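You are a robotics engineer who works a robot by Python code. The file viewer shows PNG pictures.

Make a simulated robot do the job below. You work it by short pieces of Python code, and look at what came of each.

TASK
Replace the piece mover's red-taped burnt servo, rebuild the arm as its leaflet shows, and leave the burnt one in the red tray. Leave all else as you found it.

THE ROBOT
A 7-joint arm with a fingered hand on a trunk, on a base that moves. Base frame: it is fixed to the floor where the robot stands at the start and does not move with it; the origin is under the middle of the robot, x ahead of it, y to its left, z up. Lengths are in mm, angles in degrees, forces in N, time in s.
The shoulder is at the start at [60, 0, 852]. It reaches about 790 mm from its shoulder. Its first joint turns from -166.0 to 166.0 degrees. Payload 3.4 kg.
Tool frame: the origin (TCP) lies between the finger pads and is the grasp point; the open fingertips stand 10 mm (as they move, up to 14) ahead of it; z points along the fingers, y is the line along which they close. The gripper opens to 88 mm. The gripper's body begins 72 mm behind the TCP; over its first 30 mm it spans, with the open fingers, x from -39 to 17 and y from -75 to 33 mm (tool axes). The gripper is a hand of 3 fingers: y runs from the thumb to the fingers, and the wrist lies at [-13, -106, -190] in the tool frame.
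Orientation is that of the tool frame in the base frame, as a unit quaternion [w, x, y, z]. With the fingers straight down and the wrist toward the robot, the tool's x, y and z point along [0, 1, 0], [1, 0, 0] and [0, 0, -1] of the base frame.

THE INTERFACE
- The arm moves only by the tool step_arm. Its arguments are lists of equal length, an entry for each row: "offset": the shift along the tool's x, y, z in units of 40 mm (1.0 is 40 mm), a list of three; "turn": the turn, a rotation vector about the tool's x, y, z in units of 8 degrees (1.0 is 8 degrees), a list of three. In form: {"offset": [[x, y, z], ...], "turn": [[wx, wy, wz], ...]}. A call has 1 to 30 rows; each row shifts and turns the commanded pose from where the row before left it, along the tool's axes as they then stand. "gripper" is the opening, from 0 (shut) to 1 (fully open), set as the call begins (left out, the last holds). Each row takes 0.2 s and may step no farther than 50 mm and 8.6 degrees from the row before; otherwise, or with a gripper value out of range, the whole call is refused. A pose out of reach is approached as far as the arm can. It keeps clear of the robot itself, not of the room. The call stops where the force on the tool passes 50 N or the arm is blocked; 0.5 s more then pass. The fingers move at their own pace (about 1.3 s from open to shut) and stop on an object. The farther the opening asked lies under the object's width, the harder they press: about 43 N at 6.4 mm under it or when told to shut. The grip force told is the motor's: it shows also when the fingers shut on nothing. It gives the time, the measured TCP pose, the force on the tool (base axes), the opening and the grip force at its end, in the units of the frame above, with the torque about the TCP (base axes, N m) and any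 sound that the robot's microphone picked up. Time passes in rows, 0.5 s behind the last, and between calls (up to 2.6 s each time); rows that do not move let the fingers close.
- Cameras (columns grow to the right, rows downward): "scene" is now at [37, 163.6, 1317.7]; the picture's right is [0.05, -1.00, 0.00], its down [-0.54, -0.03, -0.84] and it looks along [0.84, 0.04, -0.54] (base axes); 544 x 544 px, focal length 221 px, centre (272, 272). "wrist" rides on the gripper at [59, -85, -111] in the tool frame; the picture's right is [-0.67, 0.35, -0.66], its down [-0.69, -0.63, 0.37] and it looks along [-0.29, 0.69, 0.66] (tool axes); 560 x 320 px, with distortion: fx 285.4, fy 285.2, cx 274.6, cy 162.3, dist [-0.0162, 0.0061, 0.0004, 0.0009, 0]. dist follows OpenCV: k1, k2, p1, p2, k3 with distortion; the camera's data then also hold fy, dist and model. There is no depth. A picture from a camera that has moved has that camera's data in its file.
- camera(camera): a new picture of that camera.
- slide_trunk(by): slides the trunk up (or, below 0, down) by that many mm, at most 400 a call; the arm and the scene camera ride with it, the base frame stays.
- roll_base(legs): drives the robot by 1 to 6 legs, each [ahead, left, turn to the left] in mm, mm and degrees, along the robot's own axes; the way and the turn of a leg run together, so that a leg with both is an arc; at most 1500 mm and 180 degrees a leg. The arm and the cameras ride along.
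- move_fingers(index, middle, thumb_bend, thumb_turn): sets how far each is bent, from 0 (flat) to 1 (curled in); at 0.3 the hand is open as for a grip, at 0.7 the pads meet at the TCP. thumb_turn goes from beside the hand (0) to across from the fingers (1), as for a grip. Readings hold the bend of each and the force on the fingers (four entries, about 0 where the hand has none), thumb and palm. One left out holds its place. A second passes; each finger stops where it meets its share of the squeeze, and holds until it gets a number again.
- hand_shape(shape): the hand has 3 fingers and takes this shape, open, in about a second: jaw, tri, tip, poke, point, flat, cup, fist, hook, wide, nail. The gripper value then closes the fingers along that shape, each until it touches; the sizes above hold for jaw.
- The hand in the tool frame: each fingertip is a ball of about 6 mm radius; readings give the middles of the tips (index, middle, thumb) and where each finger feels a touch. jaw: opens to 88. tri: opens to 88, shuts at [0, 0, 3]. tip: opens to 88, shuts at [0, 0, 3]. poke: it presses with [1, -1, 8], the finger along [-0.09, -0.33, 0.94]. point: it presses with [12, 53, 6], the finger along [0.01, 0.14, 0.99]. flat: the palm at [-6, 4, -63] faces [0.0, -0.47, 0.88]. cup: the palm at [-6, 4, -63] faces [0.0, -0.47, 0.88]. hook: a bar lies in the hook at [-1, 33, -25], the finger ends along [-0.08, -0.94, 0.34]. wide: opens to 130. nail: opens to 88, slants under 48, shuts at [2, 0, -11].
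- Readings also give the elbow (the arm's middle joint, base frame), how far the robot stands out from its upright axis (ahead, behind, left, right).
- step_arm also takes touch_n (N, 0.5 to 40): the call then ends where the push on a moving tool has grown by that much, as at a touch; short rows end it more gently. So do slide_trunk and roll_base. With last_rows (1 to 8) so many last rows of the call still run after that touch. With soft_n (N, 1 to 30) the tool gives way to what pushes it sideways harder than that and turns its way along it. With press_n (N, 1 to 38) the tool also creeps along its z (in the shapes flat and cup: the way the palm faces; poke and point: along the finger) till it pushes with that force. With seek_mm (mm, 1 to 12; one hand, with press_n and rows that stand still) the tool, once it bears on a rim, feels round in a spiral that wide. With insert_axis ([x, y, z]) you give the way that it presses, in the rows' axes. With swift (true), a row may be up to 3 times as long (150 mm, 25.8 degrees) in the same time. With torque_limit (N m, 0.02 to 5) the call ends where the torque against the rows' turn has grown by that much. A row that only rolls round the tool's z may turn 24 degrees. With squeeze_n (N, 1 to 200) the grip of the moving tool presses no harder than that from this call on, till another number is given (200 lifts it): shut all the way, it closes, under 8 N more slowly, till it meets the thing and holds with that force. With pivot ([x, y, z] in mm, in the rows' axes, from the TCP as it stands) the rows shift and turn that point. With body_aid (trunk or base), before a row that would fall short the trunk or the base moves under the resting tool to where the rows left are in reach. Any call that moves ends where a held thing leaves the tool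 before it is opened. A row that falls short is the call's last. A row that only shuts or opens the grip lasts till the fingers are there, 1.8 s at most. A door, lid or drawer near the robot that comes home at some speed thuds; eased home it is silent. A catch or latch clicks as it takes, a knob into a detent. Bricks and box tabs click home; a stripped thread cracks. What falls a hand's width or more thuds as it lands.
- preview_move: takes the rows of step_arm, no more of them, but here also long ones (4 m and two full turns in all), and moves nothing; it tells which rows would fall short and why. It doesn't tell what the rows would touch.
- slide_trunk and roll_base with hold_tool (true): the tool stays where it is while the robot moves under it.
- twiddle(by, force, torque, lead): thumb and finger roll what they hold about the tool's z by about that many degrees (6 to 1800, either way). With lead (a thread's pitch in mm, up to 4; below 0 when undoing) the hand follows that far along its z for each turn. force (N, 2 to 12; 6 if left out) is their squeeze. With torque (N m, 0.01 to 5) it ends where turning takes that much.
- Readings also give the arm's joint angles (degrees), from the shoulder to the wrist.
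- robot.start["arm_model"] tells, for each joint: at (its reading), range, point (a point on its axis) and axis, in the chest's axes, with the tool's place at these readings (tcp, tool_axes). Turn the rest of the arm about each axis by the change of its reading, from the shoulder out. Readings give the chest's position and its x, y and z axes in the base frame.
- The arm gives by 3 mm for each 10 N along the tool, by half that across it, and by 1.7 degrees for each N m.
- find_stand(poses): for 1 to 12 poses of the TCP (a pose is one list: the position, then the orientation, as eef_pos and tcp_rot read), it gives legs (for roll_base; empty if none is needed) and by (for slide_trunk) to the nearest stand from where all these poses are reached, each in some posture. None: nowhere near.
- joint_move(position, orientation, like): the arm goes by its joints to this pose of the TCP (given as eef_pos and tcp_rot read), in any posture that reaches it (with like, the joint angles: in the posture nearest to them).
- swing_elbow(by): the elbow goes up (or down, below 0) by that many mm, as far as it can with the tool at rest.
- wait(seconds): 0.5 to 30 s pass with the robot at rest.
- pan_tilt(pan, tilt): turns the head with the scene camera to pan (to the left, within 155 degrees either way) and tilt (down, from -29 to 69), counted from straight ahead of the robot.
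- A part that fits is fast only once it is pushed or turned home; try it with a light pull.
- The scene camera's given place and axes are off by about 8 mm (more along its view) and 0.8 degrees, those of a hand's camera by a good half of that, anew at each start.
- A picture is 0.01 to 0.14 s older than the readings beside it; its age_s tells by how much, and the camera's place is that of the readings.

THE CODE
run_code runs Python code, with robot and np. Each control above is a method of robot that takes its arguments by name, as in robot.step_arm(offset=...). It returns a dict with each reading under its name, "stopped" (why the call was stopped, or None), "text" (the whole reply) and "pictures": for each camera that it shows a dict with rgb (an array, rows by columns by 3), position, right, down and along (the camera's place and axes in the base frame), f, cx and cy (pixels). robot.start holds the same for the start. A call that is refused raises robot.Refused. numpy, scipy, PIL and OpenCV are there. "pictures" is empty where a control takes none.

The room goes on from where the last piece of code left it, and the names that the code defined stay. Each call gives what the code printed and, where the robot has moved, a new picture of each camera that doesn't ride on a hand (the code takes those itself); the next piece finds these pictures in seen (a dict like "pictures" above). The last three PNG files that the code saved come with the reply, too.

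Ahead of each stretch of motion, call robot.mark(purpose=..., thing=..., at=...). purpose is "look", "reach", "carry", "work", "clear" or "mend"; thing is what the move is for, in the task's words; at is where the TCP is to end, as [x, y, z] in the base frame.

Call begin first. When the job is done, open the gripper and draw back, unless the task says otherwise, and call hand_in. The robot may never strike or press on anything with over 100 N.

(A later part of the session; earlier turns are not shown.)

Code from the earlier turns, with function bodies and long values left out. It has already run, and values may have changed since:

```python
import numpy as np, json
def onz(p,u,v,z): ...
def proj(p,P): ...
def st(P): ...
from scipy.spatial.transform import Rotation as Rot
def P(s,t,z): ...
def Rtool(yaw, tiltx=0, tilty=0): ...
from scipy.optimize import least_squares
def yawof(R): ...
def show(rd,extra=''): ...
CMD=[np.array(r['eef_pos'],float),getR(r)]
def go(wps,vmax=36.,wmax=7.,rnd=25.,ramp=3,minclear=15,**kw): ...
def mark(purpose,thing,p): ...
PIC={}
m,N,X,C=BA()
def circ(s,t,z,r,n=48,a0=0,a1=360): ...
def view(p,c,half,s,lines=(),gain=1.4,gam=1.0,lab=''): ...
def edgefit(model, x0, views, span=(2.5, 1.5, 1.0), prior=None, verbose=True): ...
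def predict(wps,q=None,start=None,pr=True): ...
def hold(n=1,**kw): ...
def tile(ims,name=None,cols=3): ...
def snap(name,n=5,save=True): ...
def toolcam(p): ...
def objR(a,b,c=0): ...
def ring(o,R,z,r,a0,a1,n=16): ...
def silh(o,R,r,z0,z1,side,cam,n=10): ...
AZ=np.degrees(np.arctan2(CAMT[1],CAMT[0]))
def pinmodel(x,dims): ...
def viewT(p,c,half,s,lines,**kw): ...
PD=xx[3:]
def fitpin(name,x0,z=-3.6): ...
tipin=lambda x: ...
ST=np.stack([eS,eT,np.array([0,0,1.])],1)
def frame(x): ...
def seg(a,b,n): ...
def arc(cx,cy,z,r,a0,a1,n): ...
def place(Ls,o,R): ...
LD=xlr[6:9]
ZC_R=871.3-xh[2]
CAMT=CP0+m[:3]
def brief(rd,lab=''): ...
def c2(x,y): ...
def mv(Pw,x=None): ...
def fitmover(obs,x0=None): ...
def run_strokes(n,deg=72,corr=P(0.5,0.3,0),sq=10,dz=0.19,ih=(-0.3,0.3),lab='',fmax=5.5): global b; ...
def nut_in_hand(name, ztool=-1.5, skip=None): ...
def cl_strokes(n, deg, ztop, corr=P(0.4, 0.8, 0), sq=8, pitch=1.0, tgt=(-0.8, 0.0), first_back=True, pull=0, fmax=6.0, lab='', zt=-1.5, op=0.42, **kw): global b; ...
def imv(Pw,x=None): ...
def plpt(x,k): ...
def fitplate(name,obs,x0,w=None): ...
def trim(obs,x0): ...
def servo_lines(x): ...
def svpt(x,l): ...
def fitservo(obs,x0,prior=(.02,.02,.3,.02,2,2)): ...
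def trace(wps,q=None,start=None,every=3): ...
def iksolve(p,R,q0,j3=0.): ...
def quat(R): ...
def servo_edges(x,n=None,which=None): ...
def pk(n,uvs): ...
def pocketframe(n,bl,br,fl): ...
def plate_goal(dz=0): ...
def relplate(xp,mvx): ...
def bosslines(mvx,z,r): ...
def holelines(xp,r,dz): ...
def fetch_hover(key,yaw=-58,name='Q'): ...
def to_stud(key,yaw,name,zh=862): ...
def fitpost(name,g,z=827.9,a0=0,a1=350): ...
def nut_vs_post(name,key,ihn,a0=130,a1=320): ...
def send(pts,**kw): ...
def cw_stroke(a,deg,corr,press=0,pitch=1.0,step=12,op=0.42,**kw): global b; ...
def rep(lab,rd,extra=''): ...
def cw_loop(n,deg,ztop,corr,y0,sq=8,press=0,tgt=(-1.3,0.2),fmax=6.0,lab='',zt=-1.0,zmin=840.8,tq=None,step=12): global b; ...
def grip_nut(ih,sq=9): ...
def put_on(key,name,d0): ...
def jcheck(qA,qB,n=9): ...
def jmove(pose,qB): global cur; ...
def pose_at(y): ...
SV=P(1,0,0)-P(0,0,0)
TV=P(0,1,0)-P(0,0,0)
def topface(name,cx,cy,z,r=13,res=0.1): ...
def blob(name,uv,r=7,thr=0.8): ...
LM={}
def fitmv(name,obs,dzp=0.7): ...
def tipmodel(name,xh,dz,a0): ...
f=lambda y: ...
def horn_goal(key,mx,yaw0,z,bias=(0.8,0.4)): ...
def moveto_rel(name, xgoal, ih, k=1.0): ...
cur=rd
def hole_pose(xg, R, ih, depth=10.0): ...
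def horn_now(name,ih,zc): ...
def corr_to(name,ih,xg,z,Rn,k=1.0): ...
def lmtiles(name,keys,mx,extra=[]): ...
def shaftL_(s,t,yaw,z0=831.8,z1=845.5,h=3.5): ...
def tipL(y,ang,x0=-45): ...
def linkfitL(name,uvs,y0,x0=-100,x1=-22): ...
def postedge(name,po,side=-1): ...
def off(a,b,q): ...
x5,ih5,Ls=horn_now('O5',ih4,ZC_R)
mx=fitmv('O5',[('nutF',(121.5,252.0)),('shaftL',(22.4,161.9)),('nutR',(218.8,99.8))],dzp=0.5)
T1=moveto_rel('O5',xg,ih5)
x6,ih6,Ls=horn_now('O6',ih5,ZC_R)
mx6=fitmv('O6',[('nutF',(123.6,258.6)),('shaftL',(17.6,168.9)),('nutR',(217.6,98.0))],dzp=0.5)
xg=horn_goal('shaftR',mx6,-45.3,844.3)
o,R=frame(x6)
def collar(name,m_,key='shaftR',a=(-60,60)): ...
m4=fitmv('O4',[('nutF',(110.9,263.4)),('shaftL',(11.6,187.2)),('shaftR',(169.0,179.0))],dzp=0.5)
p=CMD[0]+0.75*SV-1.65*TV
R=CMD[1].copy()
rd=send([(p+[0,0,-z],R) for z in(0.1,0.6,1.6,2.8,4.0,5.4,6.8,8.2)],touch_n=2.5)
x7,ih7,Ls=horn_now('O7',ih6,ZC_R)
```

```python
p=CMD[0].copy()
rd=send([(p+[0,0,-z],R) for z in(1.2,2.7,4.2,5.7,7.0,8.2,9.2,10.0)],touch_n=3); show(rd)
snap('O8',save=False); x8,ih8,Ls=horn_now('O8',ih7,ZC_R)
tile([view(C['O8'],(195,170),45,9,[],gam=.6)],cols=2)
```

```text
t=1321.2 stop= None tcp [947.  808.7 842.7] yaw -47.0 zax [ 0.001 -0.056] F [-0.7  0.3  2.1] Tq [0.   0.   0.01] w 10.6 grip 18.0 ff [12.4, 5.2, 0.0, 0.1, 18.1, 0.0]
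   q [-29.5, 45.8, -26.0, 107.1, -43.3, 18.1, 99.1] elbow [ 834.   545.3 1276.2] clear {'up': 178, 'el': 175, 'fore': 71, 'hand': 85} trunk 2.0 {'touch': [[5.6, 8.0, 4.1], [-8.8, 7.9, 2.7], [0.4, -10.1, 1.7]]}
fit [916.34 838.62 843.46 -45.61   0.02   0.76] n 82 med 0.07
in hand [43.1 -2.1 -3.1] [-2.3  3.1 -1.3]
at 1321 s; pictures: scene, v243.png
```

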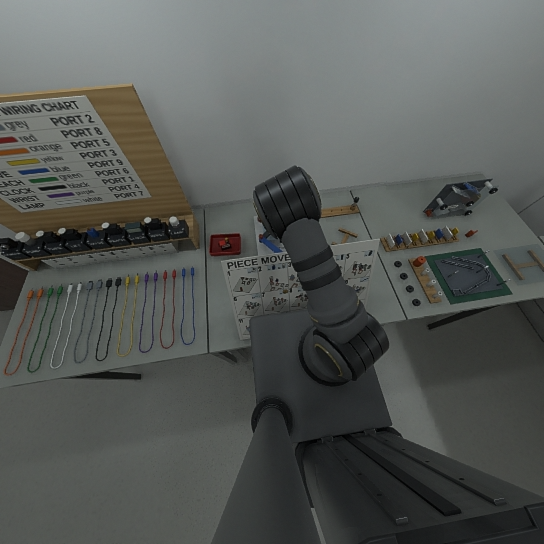

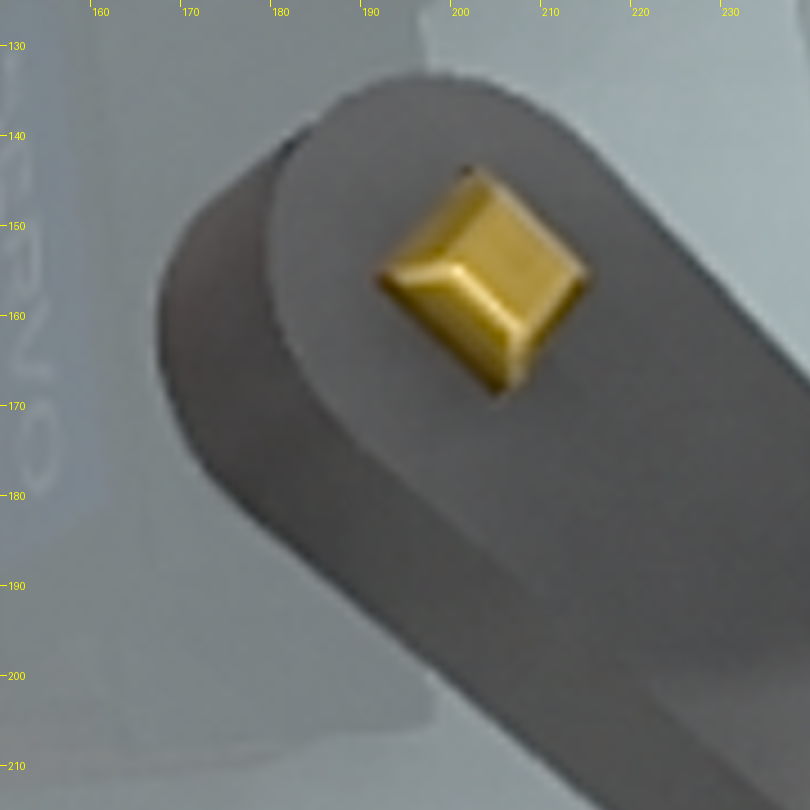

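```python
for n in ['B1','B2','B3','B4','B5','B6']:
    r=PIC[n].get('rd',{}); print(n,st(C[n]['tp']),round(yawof(C[n]['tR'])),st(C[n]['tR'][:,2]*100),r.get('joint angles'),r.get('gripper_width'))
tile([view(C[n],(250,220),(90,80),3,[],gam=.8,lab=n) for n in['B1','B2','B3','B4','B5','B6']])
print(AZ,CAMT)
for yw in(-35,-50,-65):
    pp=P(1221.7,928.3,843); R=Rtool(yw); print(yw)
    q1=predict([(CMD[0]+[0,0,55],CMD[1]),(pp+[0,0,60],R),(pp,R)])
    q2=predict([(pp+[0,0,85],R),(P(1000,800,935),Rtool(-85)),(P(881.5,693.5,925),Rtool(-100)),(P(881.5,693.5,871),Rtool(-100))],q1,(pp,R))
```

```text
B1 [ 979.8  759.9 1090.8] -45 [   0.4    0.4 -100. ] [10.2, -1.4, 11.8, 115.6, -37.9, 44.9, 68.8] 14.5
B2 [1218.6  925.4  885.4] -30 [  0.5   5.7 -99.8] [36.3, 64.0, 15.6, 58.4, -29.3, 20.3, 19.9] 14.3
B3 [1222.1  926.3  862.4] -30 [   0.8    1.7 -100. ] [35.4, 68.8, 15.5, 53.1, -29.4, 22.5, 18.1] 14.6
B4 [1220.9  925.1  865.1] -30 [  5.5   3.1 -99.8] [32.5, 66.2, 10.2, 57.4, -30.9, 18.6, 23.3] 13.3
B5 [1220.7  926.5  843.3] -30 [  5.6   3.  -99.8] [31.8, 69.9, 9.4, 54.5, -30.7, 17.5, 23.5] 12.5
B6 [1220.7  926.4  843.2] -30 [  5.6   3.  -99.8] [31.8, 69.9, 9.3, 54.6, -30.7, 17.5, 23.5] 35.1
-54.225829744357775 [  57.052878    -78.93604765 -103.8124563 ]
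-35
pred q [ 32.  73.  13.  48. -32.  25.  27.] elbow [1055.4  572.6 1158.2] end {'up': 103, 'el': 54, 'fore': 72, 'hand': 190} worst {'up': 103, 'el': 54, 'fore': 72, 'hand': 86} err 0.0
pred q [-35.  37. -13. 111. -28.  57. 143.] elbow [ 823.3  507.8 1302.8] end {'up': 194, 'el': 211, 'fore': 53, 'hand': 48} worst {'up': 105, 'el': 57, 'fore': 53, 'hand': 48} err 0.0
-50
pred q [ 24.  75.  -1.  44. -29.  30.  47.] elbow [1027.5  588.3 1152.1] end {'up': 92, 'el': 46, 'fore': 78, 'hand': 201} worst {'up': 92, 'el': 46, 'fore': 73, 'hand': 86} err 0.0
pred q [-38.  38. -16. 111. -25.  56. 141.] elbow [ 816.9  505.  1301.8] end {'up': 194, 'el': 211, 'fore': 52, 'hand': 48} worst {'up': 94, 'el': 50, 'fore': 52, 'hand': 48} err 0.0
-65
pred q [ 19.  81.  -9.  32. -25.  43.  61.] elbow [1012.3  597.2 1122.4] end {'up': 67, 'el': 16, 'fore': 63, 'hand': 221} worst {'up': 67, 'el': 16, 'fore': 63, 'hand': 86} err 0.0
pred q [-39.  38. -18. 111. -24.  56. 140.] elbow [ 813.1  503.3 1301. ] end {'up': 195, 'el': 211, 'fore': 52, 'hand': 48} worst {'up': 70, 'el': 20, 'fore': 52, 'hand': 48} err 0.0
at 1321 s; pictures: v244.png
```

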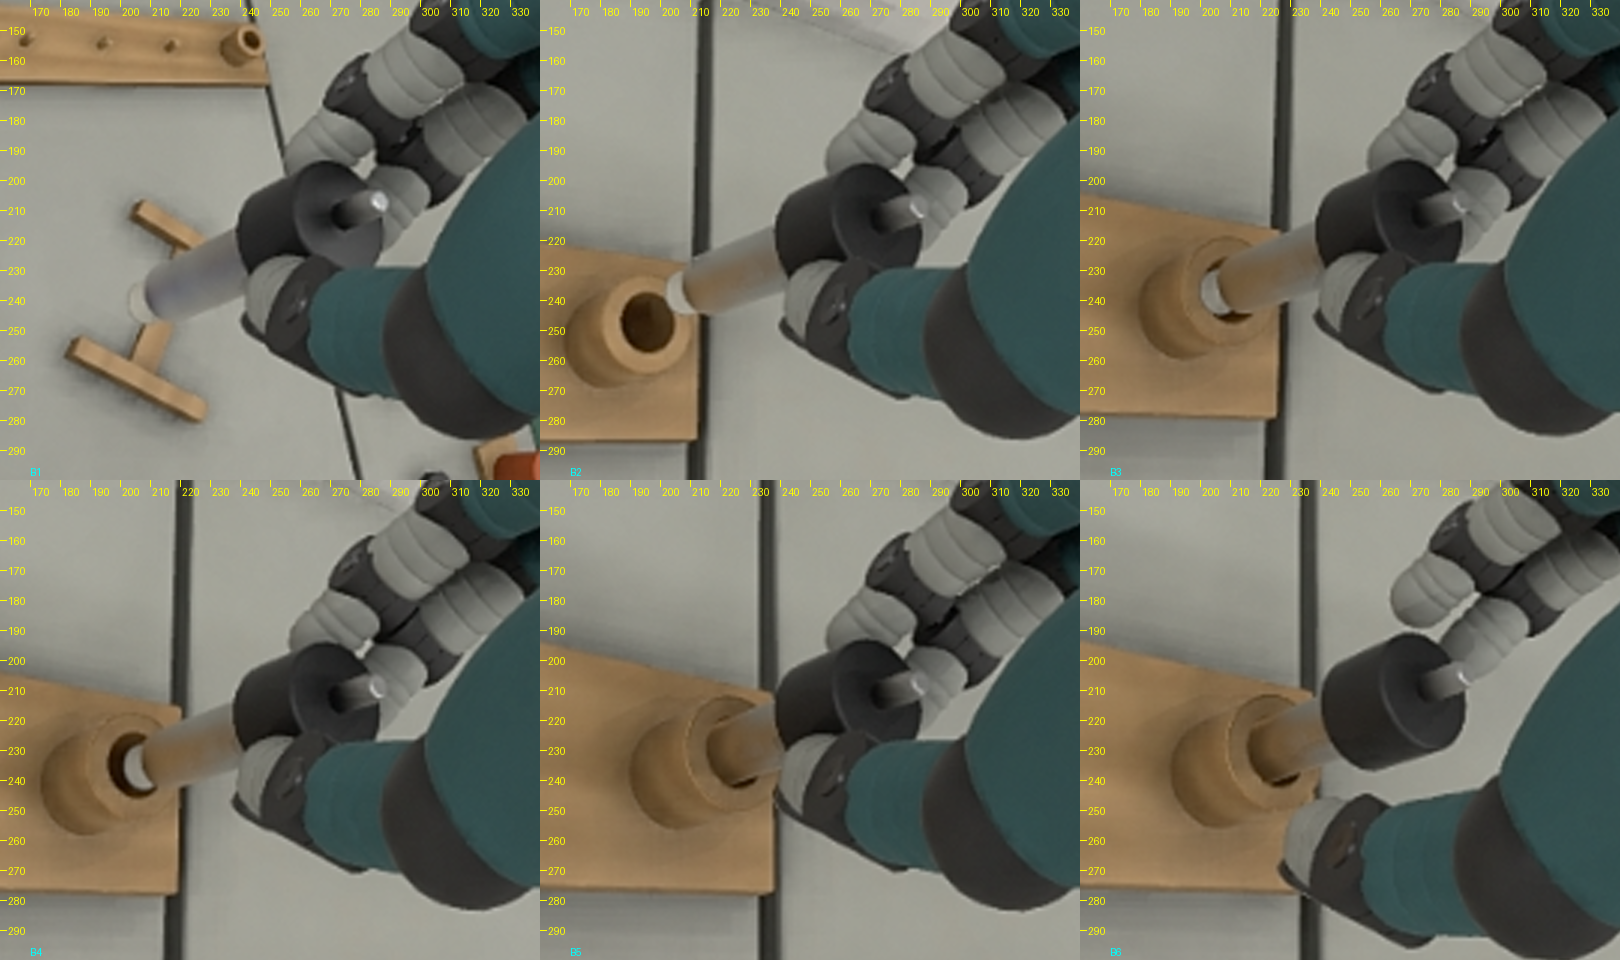

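```python
mark('clear','right horn',CMD[0]+[0,0,50])
rd=send([(CMD[0]+[0,0,0.6],CMD[1].copy())]*2,gripper=0.36)
snap('O9',n=3,save=False)
pp=P(1221.7,928.3,843); R=Rtool(-40)
mark('reach','tip pin',pp)
rd=go([(CMD[0]+[0,0,52],Rtool(-47)),(pp+[0,0,62]-20*SV-8*TV,R),(pp+[0,0,22],R)],vmax=30,wmax=4,rnd=18,ramp=3,gripper=0.38); show(rd)
snap('P1',save=False); c=C['P1']
x0=np.r_[c['tR'].T@(P(1221.7,928.3,846.6)-c['tp']),0,0]; print(x0.round(1))
tile([view(C['O9'],(215,200),(110,100),4,[],gam=.7),viewT(PIC['P1'],(225,230),(55,50),8,pinmodel(x0,PD),gam=.7)],cols=2)
```

```text
t=1327.1 stop= None tcp [1223.2  928.8  866.7] yaw -40.0 zax [0.002 0.002] F [ 0.2 -0.5  0.6] Tq [ 0.01 -0.04 -0.01] w 31.1 grip 0.1 ff [0.0, 0.0, 0.0, 0.1, 0.1, 0.0]
   q [29.6, 70.1, 8.2, 48.6, -30.9, 27.6, 33.3] elbow [1048.2  576.7 1171.2] clear {'up': 111, 'el': 68, 'fore': 89, 'hand': 194} trunk 2.0 {}
[ 0.3 -2.  19.2  0.   0. ]
at 1327 s; pictures: scene, v245.png
```

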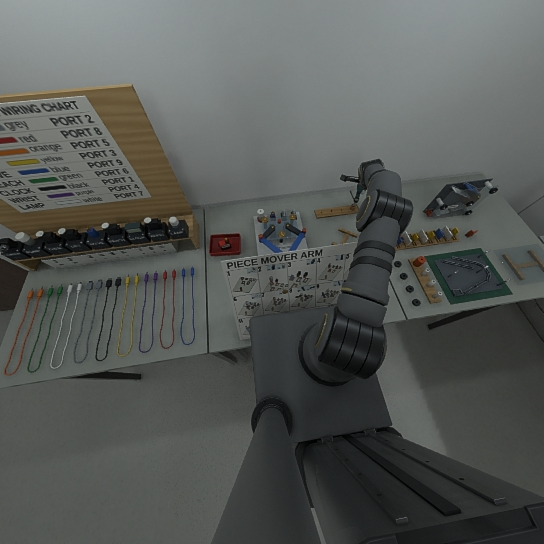

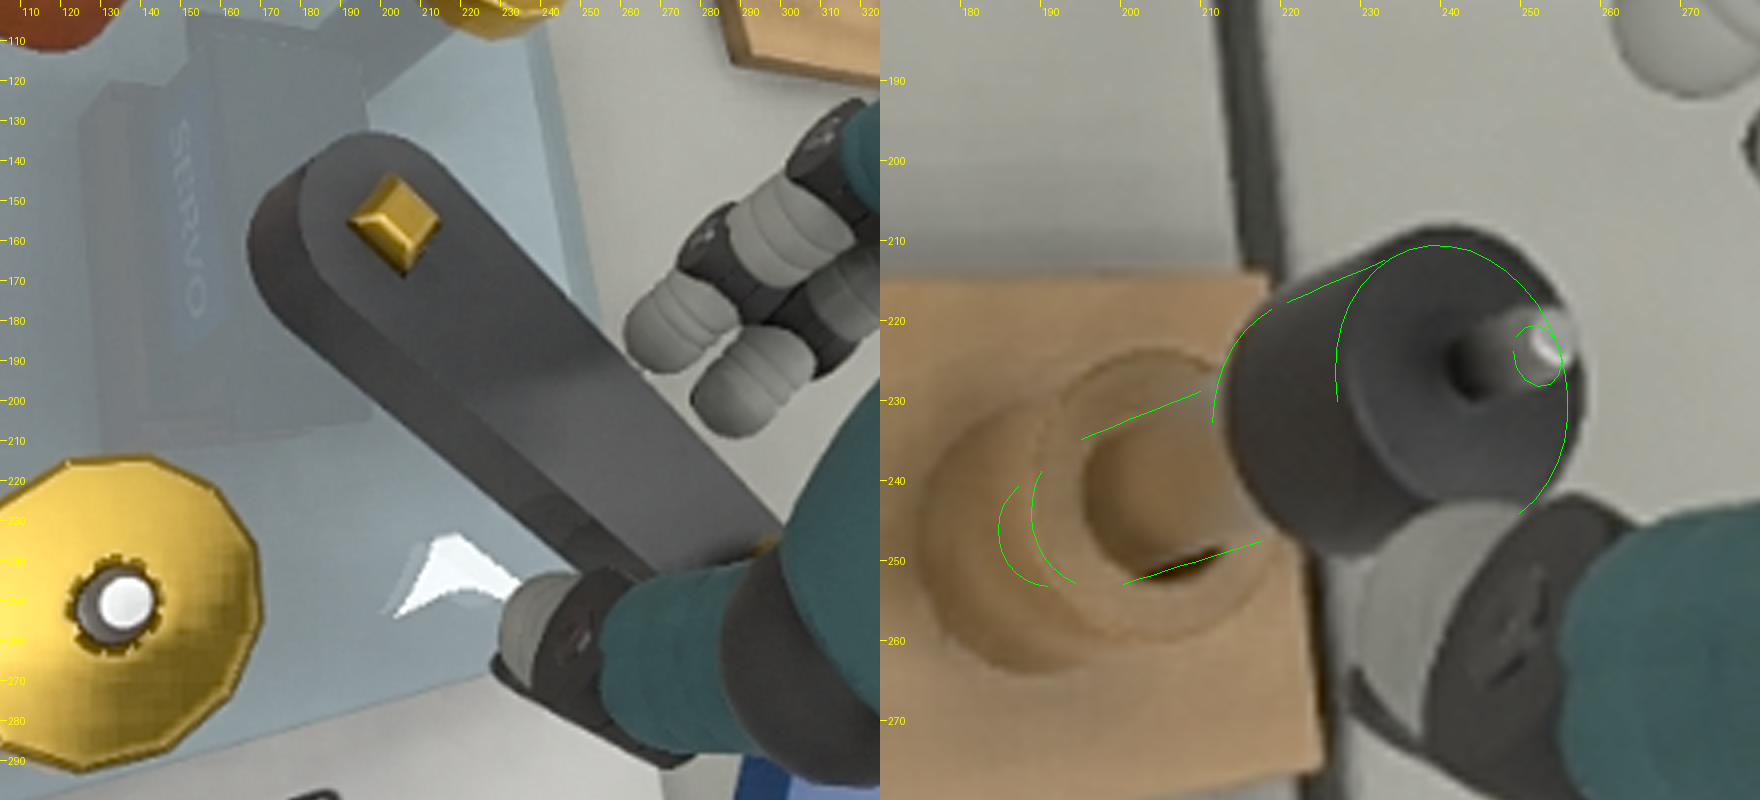

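```python
def pinhead(x):
    o=x[:3];R=objR(x[3],x[4]); rh,hh,rs,ls,rt,lt,zs,rst=PD
    return [ring(o,R,0,rh,AZ+20,AZ+170,16),ring(o,R,0,rh,AZ+200,AZ+270,8),ring(o,R,0,rh,AZ-30,AZ+20,8),ring(o,R,hh,rh,AZ-70,AZ+80,16),silh(o,R,rh,2,hh-1,1,CAMT,6),silh(o,R,rs,hh+11,hh+22,-1,CAMT,8)]
x1=edgefit(lambda x,n:pinhead(x),x0+[0.5,1.5,0,0,0],{'a':toolcam(PIC['P1'])},prior=[3,3,.5,4,4],span=(3,2,1.2))
print('head',st(c['tp']+c['tR']@x1[:3]),'tip',st(c['tp']+c['tR']@tipin(x1)))
tile([viewT(PIC['P1'],(225,230),(55,50),8,pinhead(x1),gam=.7)])
```

```text
fit [ 1.96 -2.73 15.37 -0.36 -0.61] n 65 med 0.19
head [1220.   928.8  850.4] tip [1220.7  928.8  793. ]
at 1327 s; pictures: v246.png
```

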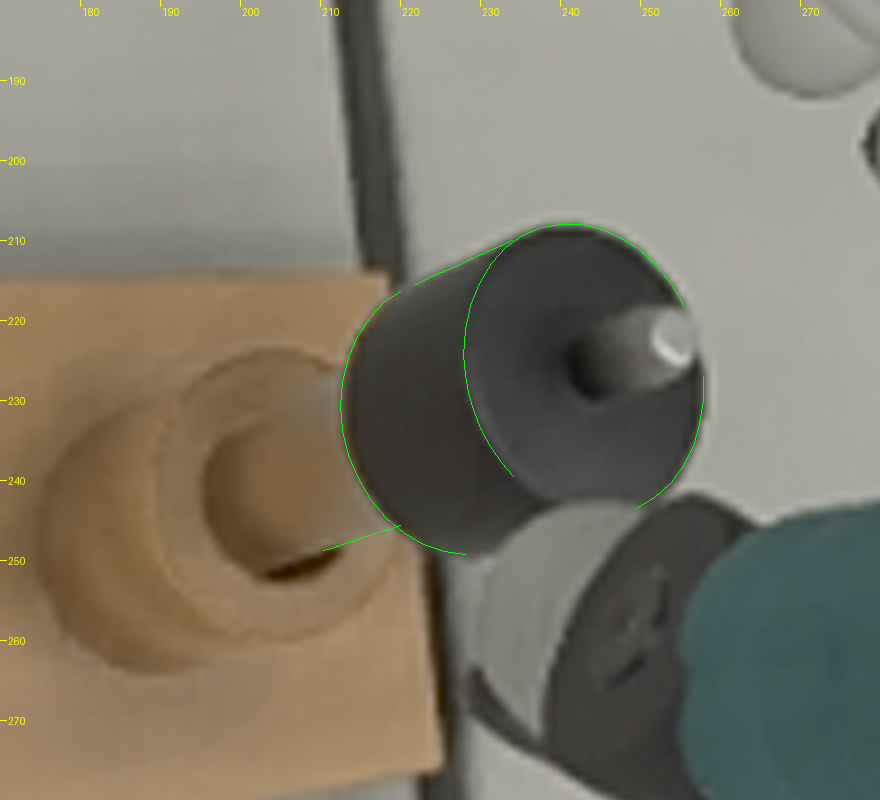

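```python
p=CMD[0]+CMD[1]@np.array([2.2,-1.2,0])
rd=go([(p+[0,0,-7],CMD[1]),(p+[0,0,-22.0],CMD[1])],vmax=6,ramp=1.5,rnd=2,touch_n=3); brief(rd)
snap('P2',save=False); c=C['P2']
x2=edgefit(lambda x,n:pinhead(x),np.array([-1.5,0.2,-3.6,0,0]),{'a':toolcam(PIC['P2'])},prior=[3,3,.05,4,4],span=(4,3,2,1.2)); print(st(c['tp']))
xb=fitpin('B1',np.array([-1.5,0.5,-3.6,0,0]))
tile([viewT(PIC['P2'],(255,220),(55,50),8,pinhead(x2),gam=.7)])
```

```text
t=1328.7 None [1219.8  930.3  844.8] yaw -40 F [-0.8  0.4 -0.4] Tz 0.0 w 31.1 tips [[5.0, 22.0, 4.0], [-9.0, 22.0, 3.0], [0.0, -23.0, 3.0]] q [29.0, 73.0, 7.0, 48.0, -31.0, 26.0, 35.0]
fit [-0.92  0.86 -3.63 -0.48 -1.39] n 61 med 0.2
[1219.9  929.9  844.8]
fit [-0.11  1.64 -3.6   0.29 -2.09] n 60 med 0.17
at 1329 s; pictures: scene, v247.png
```

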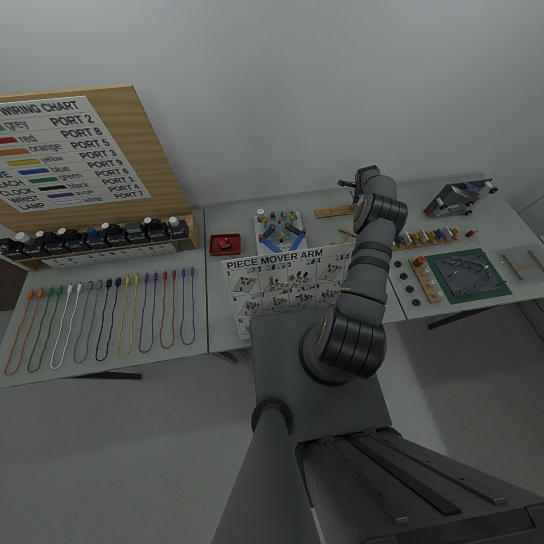

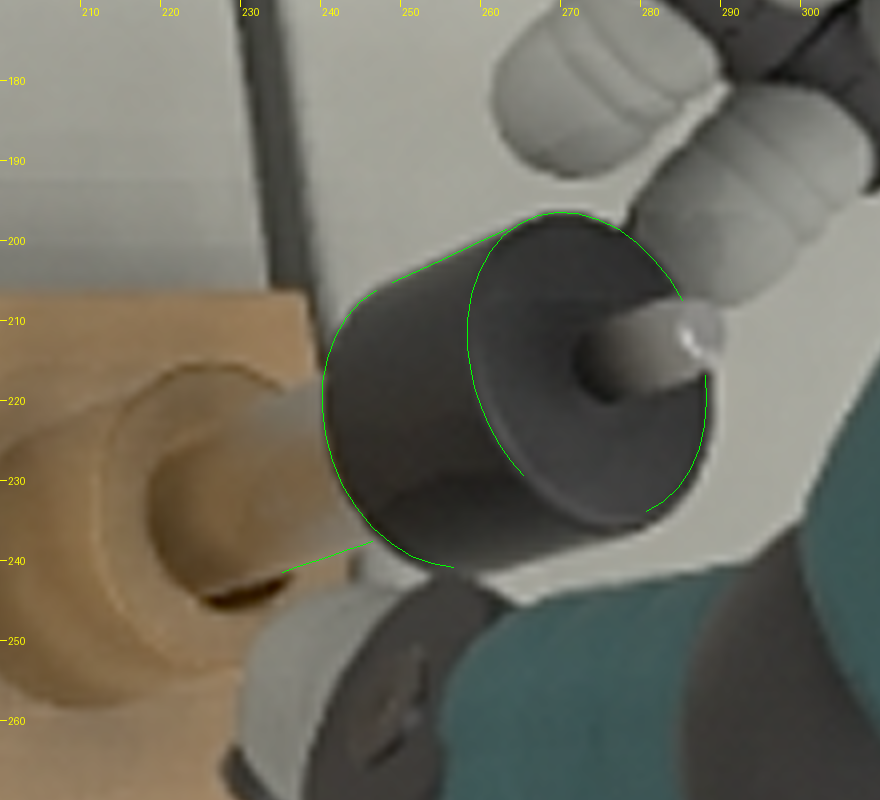

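```python
rd=hold(4,gripper=0.0,squeeze_n=15); show(rd); print(rd['fingertips'])
mark('carry','tip pin',P(881.5,693.5,871))
p0=CMD[0].copy(); R0=CMD[1].copy()
rd=go([(p0+[0,0,32],R0)],vmax=6,ramp=1.5,touch_n=5); brief(rd)
assert not rd['stopped'] and rd['gripper_width']>8
Rp=Rtool(-100)
wps=[(p0+[0,0,85],R0),(P(1000,790,952),Rtool(-82)),(P(885,697,950),Rp),(P(881.5,693.5,932),Rp)]
predict(wps)
rd=go(wps,vmax=28,wmax=4.5,rnd=20,ramp=2.5); show(rd)
snap('P3')
```

```text
t=1331.2 stop= None tcp [1219.8  930.5  844.4] yaw -40.0 zax [0.002 0.002] F [0.3 0.3 0.6] Tq [-0.01  0.   -0.01] w 11.0 grip 14.6 ff [10.5, 6.4, 0.0, 0.1, 13.1, 0.0]
   q [28.8, 72.9, 7.1, 47.4, -31.1, 25.8, 34.6] elbow [1044.3  578.5 1156.9] clear {'up': 101, 'el': 55, 'fore': 78, 'hand': 193} trunk 2.0 {'mean force': [0.11, 0.03, 0.3], 'touch': [[3.7, 8.3, 4.4], [-8.2, 8.9, 2.9], [-1.2, -8.7, 2.6]]}
[[5.1, 11.6, 4.1], [-9.8, 12.9, 2.4], [0.4, -13.2, 2.2]]
 t=1333.1 None [1220.2  929.5  876.1] yaw -40 F [0.1 0.1 0.1] Tz 0.0 w 10.3 tips [[5.0, 12.0, 4.0], [-10.0, 13.0, 2.0], [-0.0, -12.0, 2.0]] q [31.0, 68.0, 11.0, 50.0, -34.0, 28.0, 35.0]
pred q [-31.  26.  -9. 113. -30.  66. 141.] elbow [ 851.4  481.8 1332.6] end {'up': 193, 'el': 248, 'fore': 86, 'hand': 46} worst {'up': 121, 'el': 81, 'fore': 86, 'hand': 45} err 0.0
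 t=1338.2 stop= None tcp [882.6 692.  933. ] yaw -100.1 zax [ 0.002 -0.001] F [ 0.5  1.1 -0.5] Tq [0.03 0.04 0.  ] w 10.1 grip 11.0 ff [6.0, 6.5, 0.0, 0.0, 10.0, 0.0]
   q [-31.5, 26.5, -9.4, 112.4, -29.5, 65.8, 139.8] elbow [ 851.2  483.2 1331.2] clear {'up': 194, 'el': 248, 'fore': 87, 'hand': 46} trunk 2.0 {'touch': [[2.1, 5.7, 3.0], [-8.8, 9.3, 2.4], [-1.1, -8.9, 2.7]]}
at 1338 s; pictures: scene, v248.png
```

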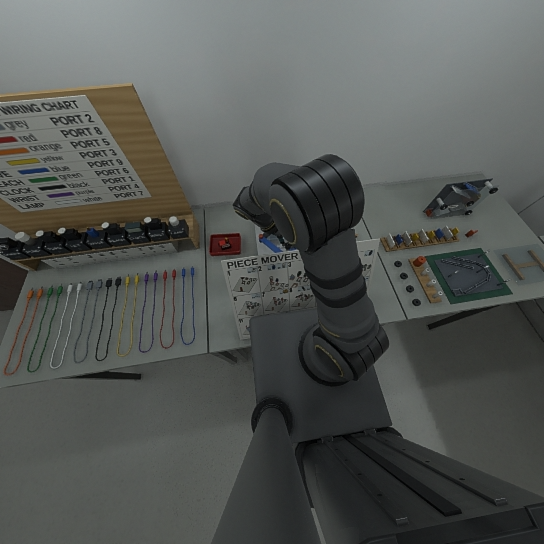

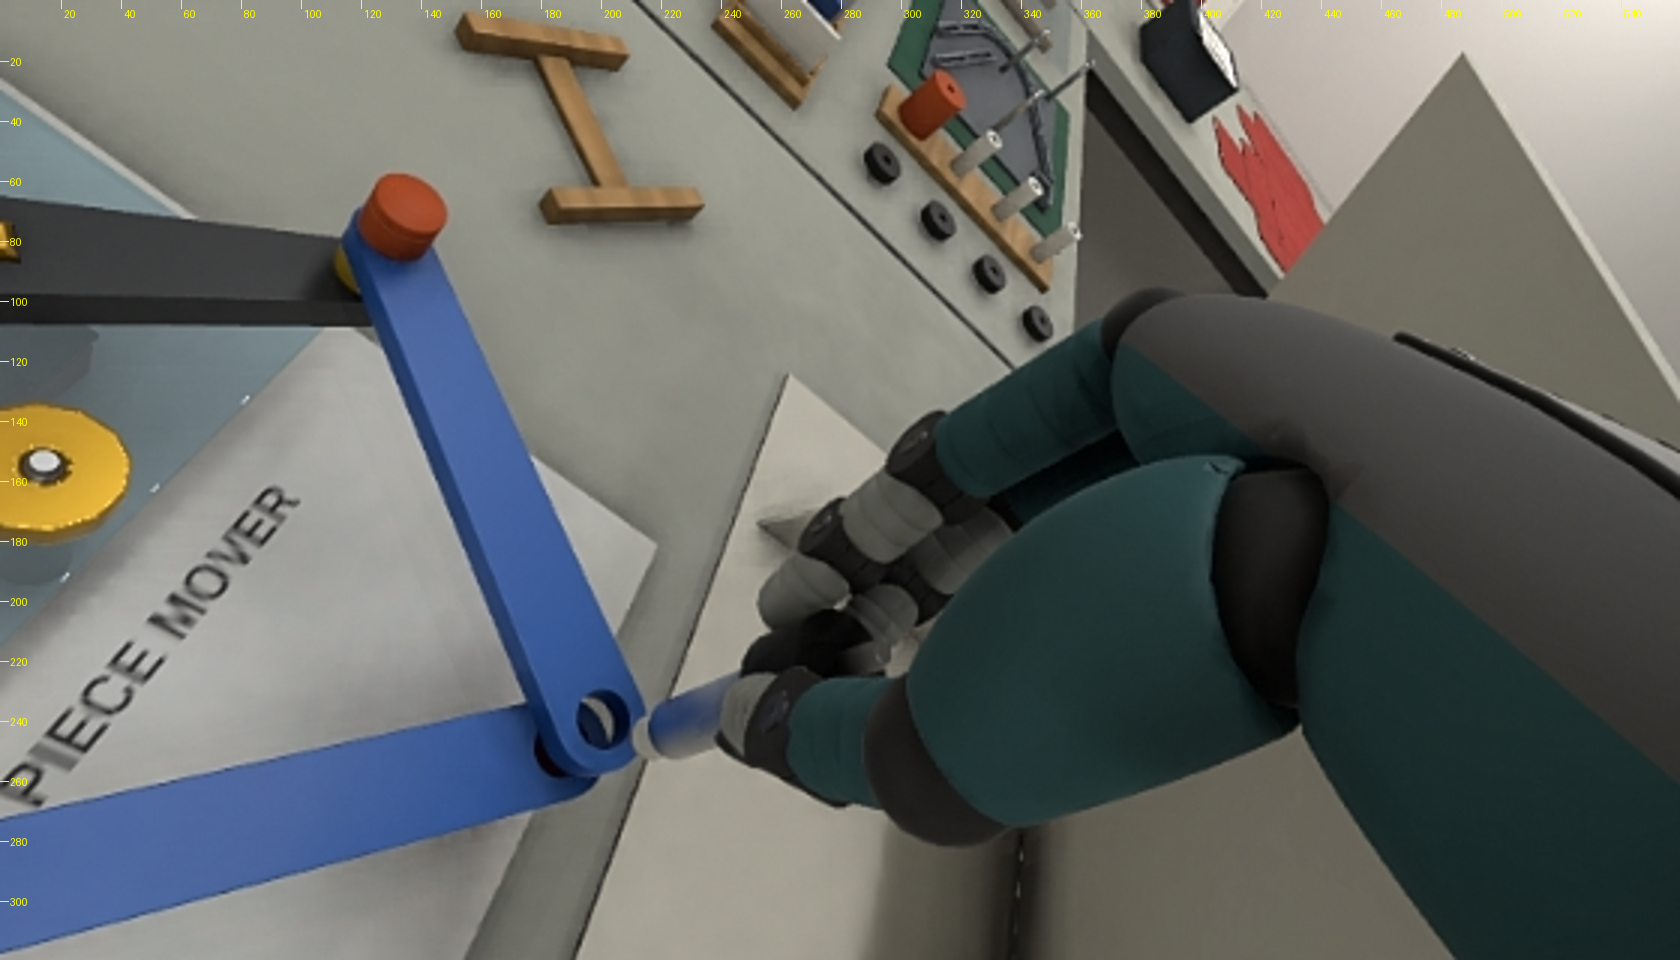

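```python
print(cur['fingertips'])
c=C['P3']; mx=fitmv('P3',[('nutF',(15.2,153.5)),('plateFR',(219.2,181.2))],dzp=0.3); post=mv(P(882.3,688.7,844.3),mx[:3]); print('post',st(post))
g=st(onz(c,201.0,239.0,859.6))
yR=edgefit(lambda y,n:[L for i,L in enumerate(tipL(y,y[3],-60)) if i!=1]+place([arc(0,0,0,LD[1],-90,10,10)],P(*y[:3]),ST@Rot.from_euler('z',y[3],degrees=True).as_matrix()),np.r_[g,-128],{'P3':c},prior=[3,3,.1,5])
def tipLL(y):
    o=P(y[0],y[1],y[2]); R=ST@Rot.from_euler('z',y[3],degrees=True).as_matrix(); w=lambda x:LD[1]+(LD[1]-LD[0])*x/124.5
    return place([arc(0,0,0,6.6,150,250,10),seg((-70,w(-70),0),(-10,w(-10),0),12),seg((-70,-w(-70),0),(-3,-w(-3),0),12),arc(0,0,0,LD[1],-90,-55,6)],o,R)
g=st(onz(c,187,249,852.2))
yL=edgefit(lambda y,n:tipLL(y),np.r_[g,-51],{'P3':c},prior=[3,3,.1,5])
tile([view(c,(215,235),(70,42),11,tipL(yR,yR[3])+tipLL(yL),gam=.6),view(c,(230,225),(70,42),11,[],gam=.45)],cols=1)
```

```text
[[4.7, 8.8, 3.6], [-10.2, 11.5, 3.3], [-0.1, -13.2, 2.6]]
mv [ 1.96  3.15 -0.9   0.01] [ 0.  0. -0.  0.  0.]
post [882.  691.9 844.3]
fit [ 886.73  689.96  859.55 -128.23] n 61 med 0.11
fit [879.68 693.56 852.23 -51.74] n 44 med 0.1
at 1338 s; pictures: v249.png
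```

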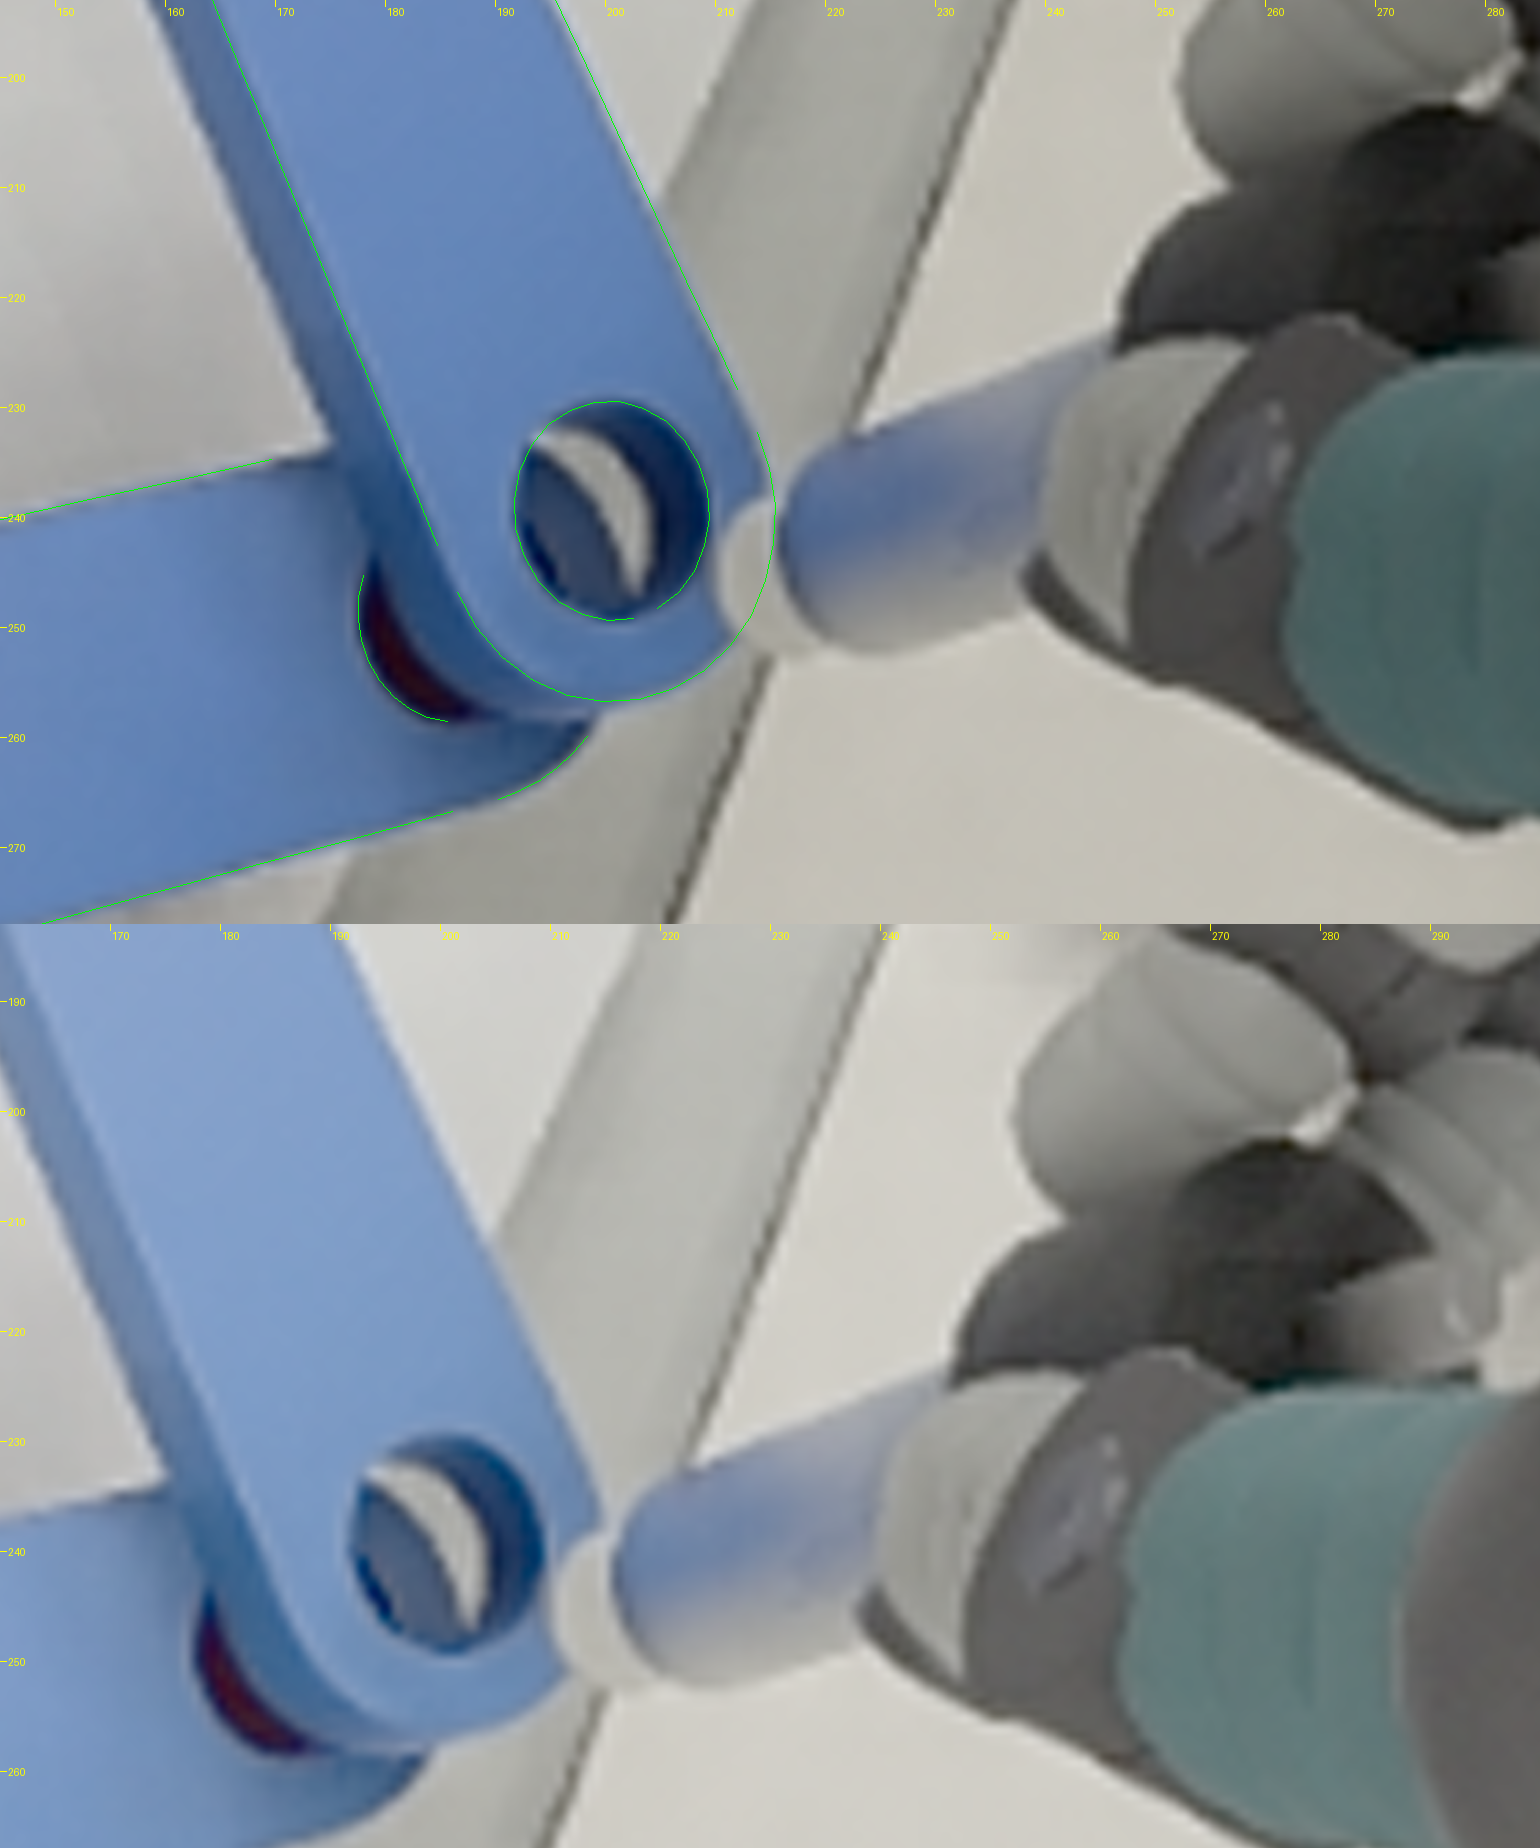

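```python
def pinvis(x,low=True):
    o=x[:3];R=objR(x[3],x[4]); rh,hh,rs,ls,rt,lt,zs,rst=PD
    L=[ring(o,R,0,rh,AZ+60,AZ+175,14),ring(o,R,hh,rh,AZ+20,AZ+80,8),silh(o,R,rs,hh+12,hh+ls-1,1,CAMT),silh(o,R,rs,hh+16,hh+ls-1,-1,CAMT)]
    return L+([ring(o,R,hh+ls,rs,AZ-50,AZ+50,10),ring(o,R,hh+lt,rt,AZ-70,AZ+70,12)] if low else [])
tc=toolcam(PIC['P3'])
f=lambda x:np.r_[proj(tc,x[:3])[0]-[279,221],proj(tc,x[:3]+objR(x[3],x[4])@[0,0,PD[1]+PD[3]])[0]-[224,242.3],(x[2]+3.6)*5]
x0=least_squares(f,np.array([-6,0,-3.6,0,0.])).x; print(x0.round(1))
xp=edgefit(lambda x,n:pinvis(x),x0,{'a':tc},prior=[2,2,.3,6,6],span=(2.5,1.5,1.0)); print('tip in tool',tipin(xp).round(1),'world',st(c['tp']+c['tR']@tipin(xp)))
tile([viewT(PIC['P3'],(250,228),(55,35),13,pinvis(xp),gam=.5)])
```

```text
[-4.8  0.5 -3.6  1.9 -0.8]
fit [-5.41  0.85 -3.85  2.61 -0.43] n 65 med 0.13
tip in tool [-5.8 -1.8 53.5] world [879.8 687.  879.6]
at 1338 s; pictures: v250.png
```

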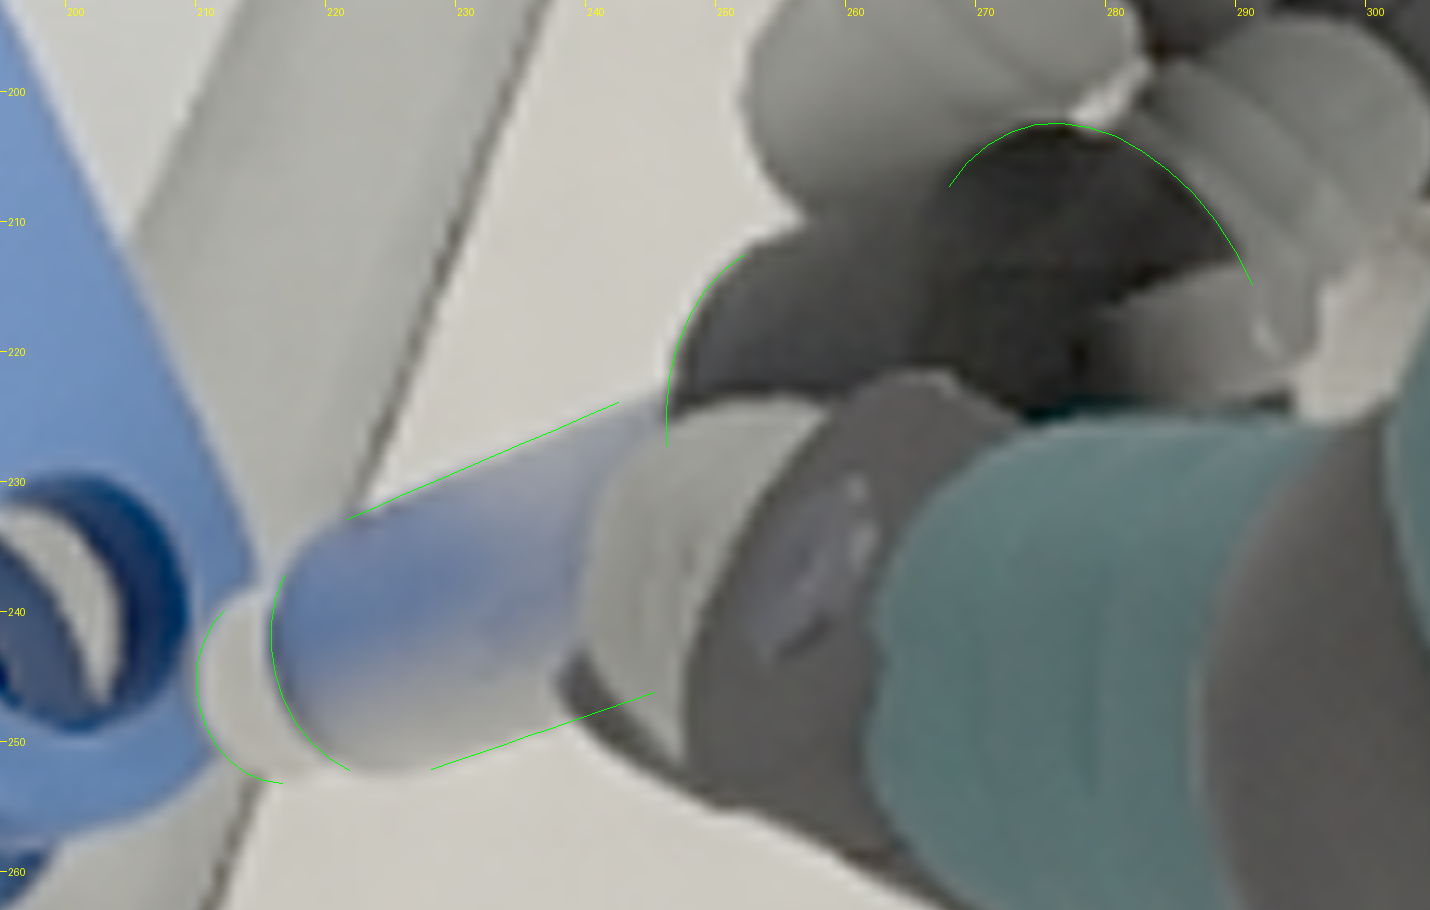

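```python
def pin_cmd(name,xp,tip,k=1.0,up=1.0):
    c=C[name]; w=PIC[name]['cmd']; ax=c['tR']@objR(xp[3],xp[4])[:,2]
    rv=np.cross(ax,[0,0,-1.])*up; Rc=Rot.from_rotvec(rv).as_matrix(); Rm=Rc@c['tR']
    return w[0]+(tip-Rm@tipin(xp)-c['tp'])*[k,k,1],Rc@w[1]
hR=P(yR[0],yR[1],859.6); hL=P(yL[0],yL[1],852.2)
T1=pin_cmd('P3',xp,hR+[0,0,3.5]); print(st(T1[0]),st(T1[1][:,2]*100)); predict([T1,(T1[0]+[0,0,-46],T1[1])])
rd=go([(T1[0]+[0,0,5],T1[1]),T1],vmax=4.5,wmax=1.2,ramp=1.5,rnd=1.5,touch_n=2,squeeze_n=9); show(rd); print(rd['fingertips'])
def pin_now(name,xp,low=True):
    c=C[name]; x=edgefit(lambda x,n:pinvis(x,low),xp,{'a':toolcam(PIC[name])},prior=[2,2,.3,6,6],span=(3.5,2.5,1.5,1.0),verbose=False); print('pin',x.round(1),'tip in tool',tipin(x).round(1),'world',st(c['tp']+c['tR']@tipin(x))); return x
def w2t(name,Ls): c=C[name]; return [(L-c['tp'])@c['tR'] for L in Ls]
snap('P4',save=False); xp4=pin_now('P4',xp)
tile([viewT(PIC['P4'],(235,230),(70,40),11,pinvis(xp4)+w2t('P4',tipL(yR,yR[3])+tipLL(yL)),gam=.5)])
```

```text
[886.1 696.4 915.5] [  4.5   0.1 -99.9]
pred q [-32.  38. -10. 110. -31.  59. 146.] elbow [ 826.   515.1 1298.4] end {'up': 191, 'el': 204, 'fore': 53, 'hand': 50} worst {'up': 191, 'el': 204, 'fore': 53, 'hand': 48} err 0.0
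 t=1339.9 stop= None tcp [886.1 698.3 915.8] yaw -100.0 zax [0.046 0.001] F [ 0.4  0.1 -0.1] Tq [0.01 0.02 0.01] w 12.3 grip 7.9 ff [4.6, 5.4, 0.1, 0.0, 7.7, 0.0]
   q [-32.2, 30.4, -10.0, 111.3, -31.0, 64.8, 142.2] elbow [ 841.4  491.6 1322.9] clear {'up': 194, 'el': 234, 'fore': 77, 'hand': 52} trunk 2.0 {'touch': [[2.2, 6.0, 2.8], [-7.7, 10.1, 2.9], [-2.5, -9.4, 1.7]]}
[[4.4, 7.8, 2.8], [-8.6, 13.2, 3.5], [-1.0, -13.1, 2.4]]
pin [-5.3  1.4 -4.1  4.  -1.6] tip in tool [-6.8 -2.6 53.2] world [885.7 691.1 863. ]
at 1340 s; pictures: scene, v251.png
```

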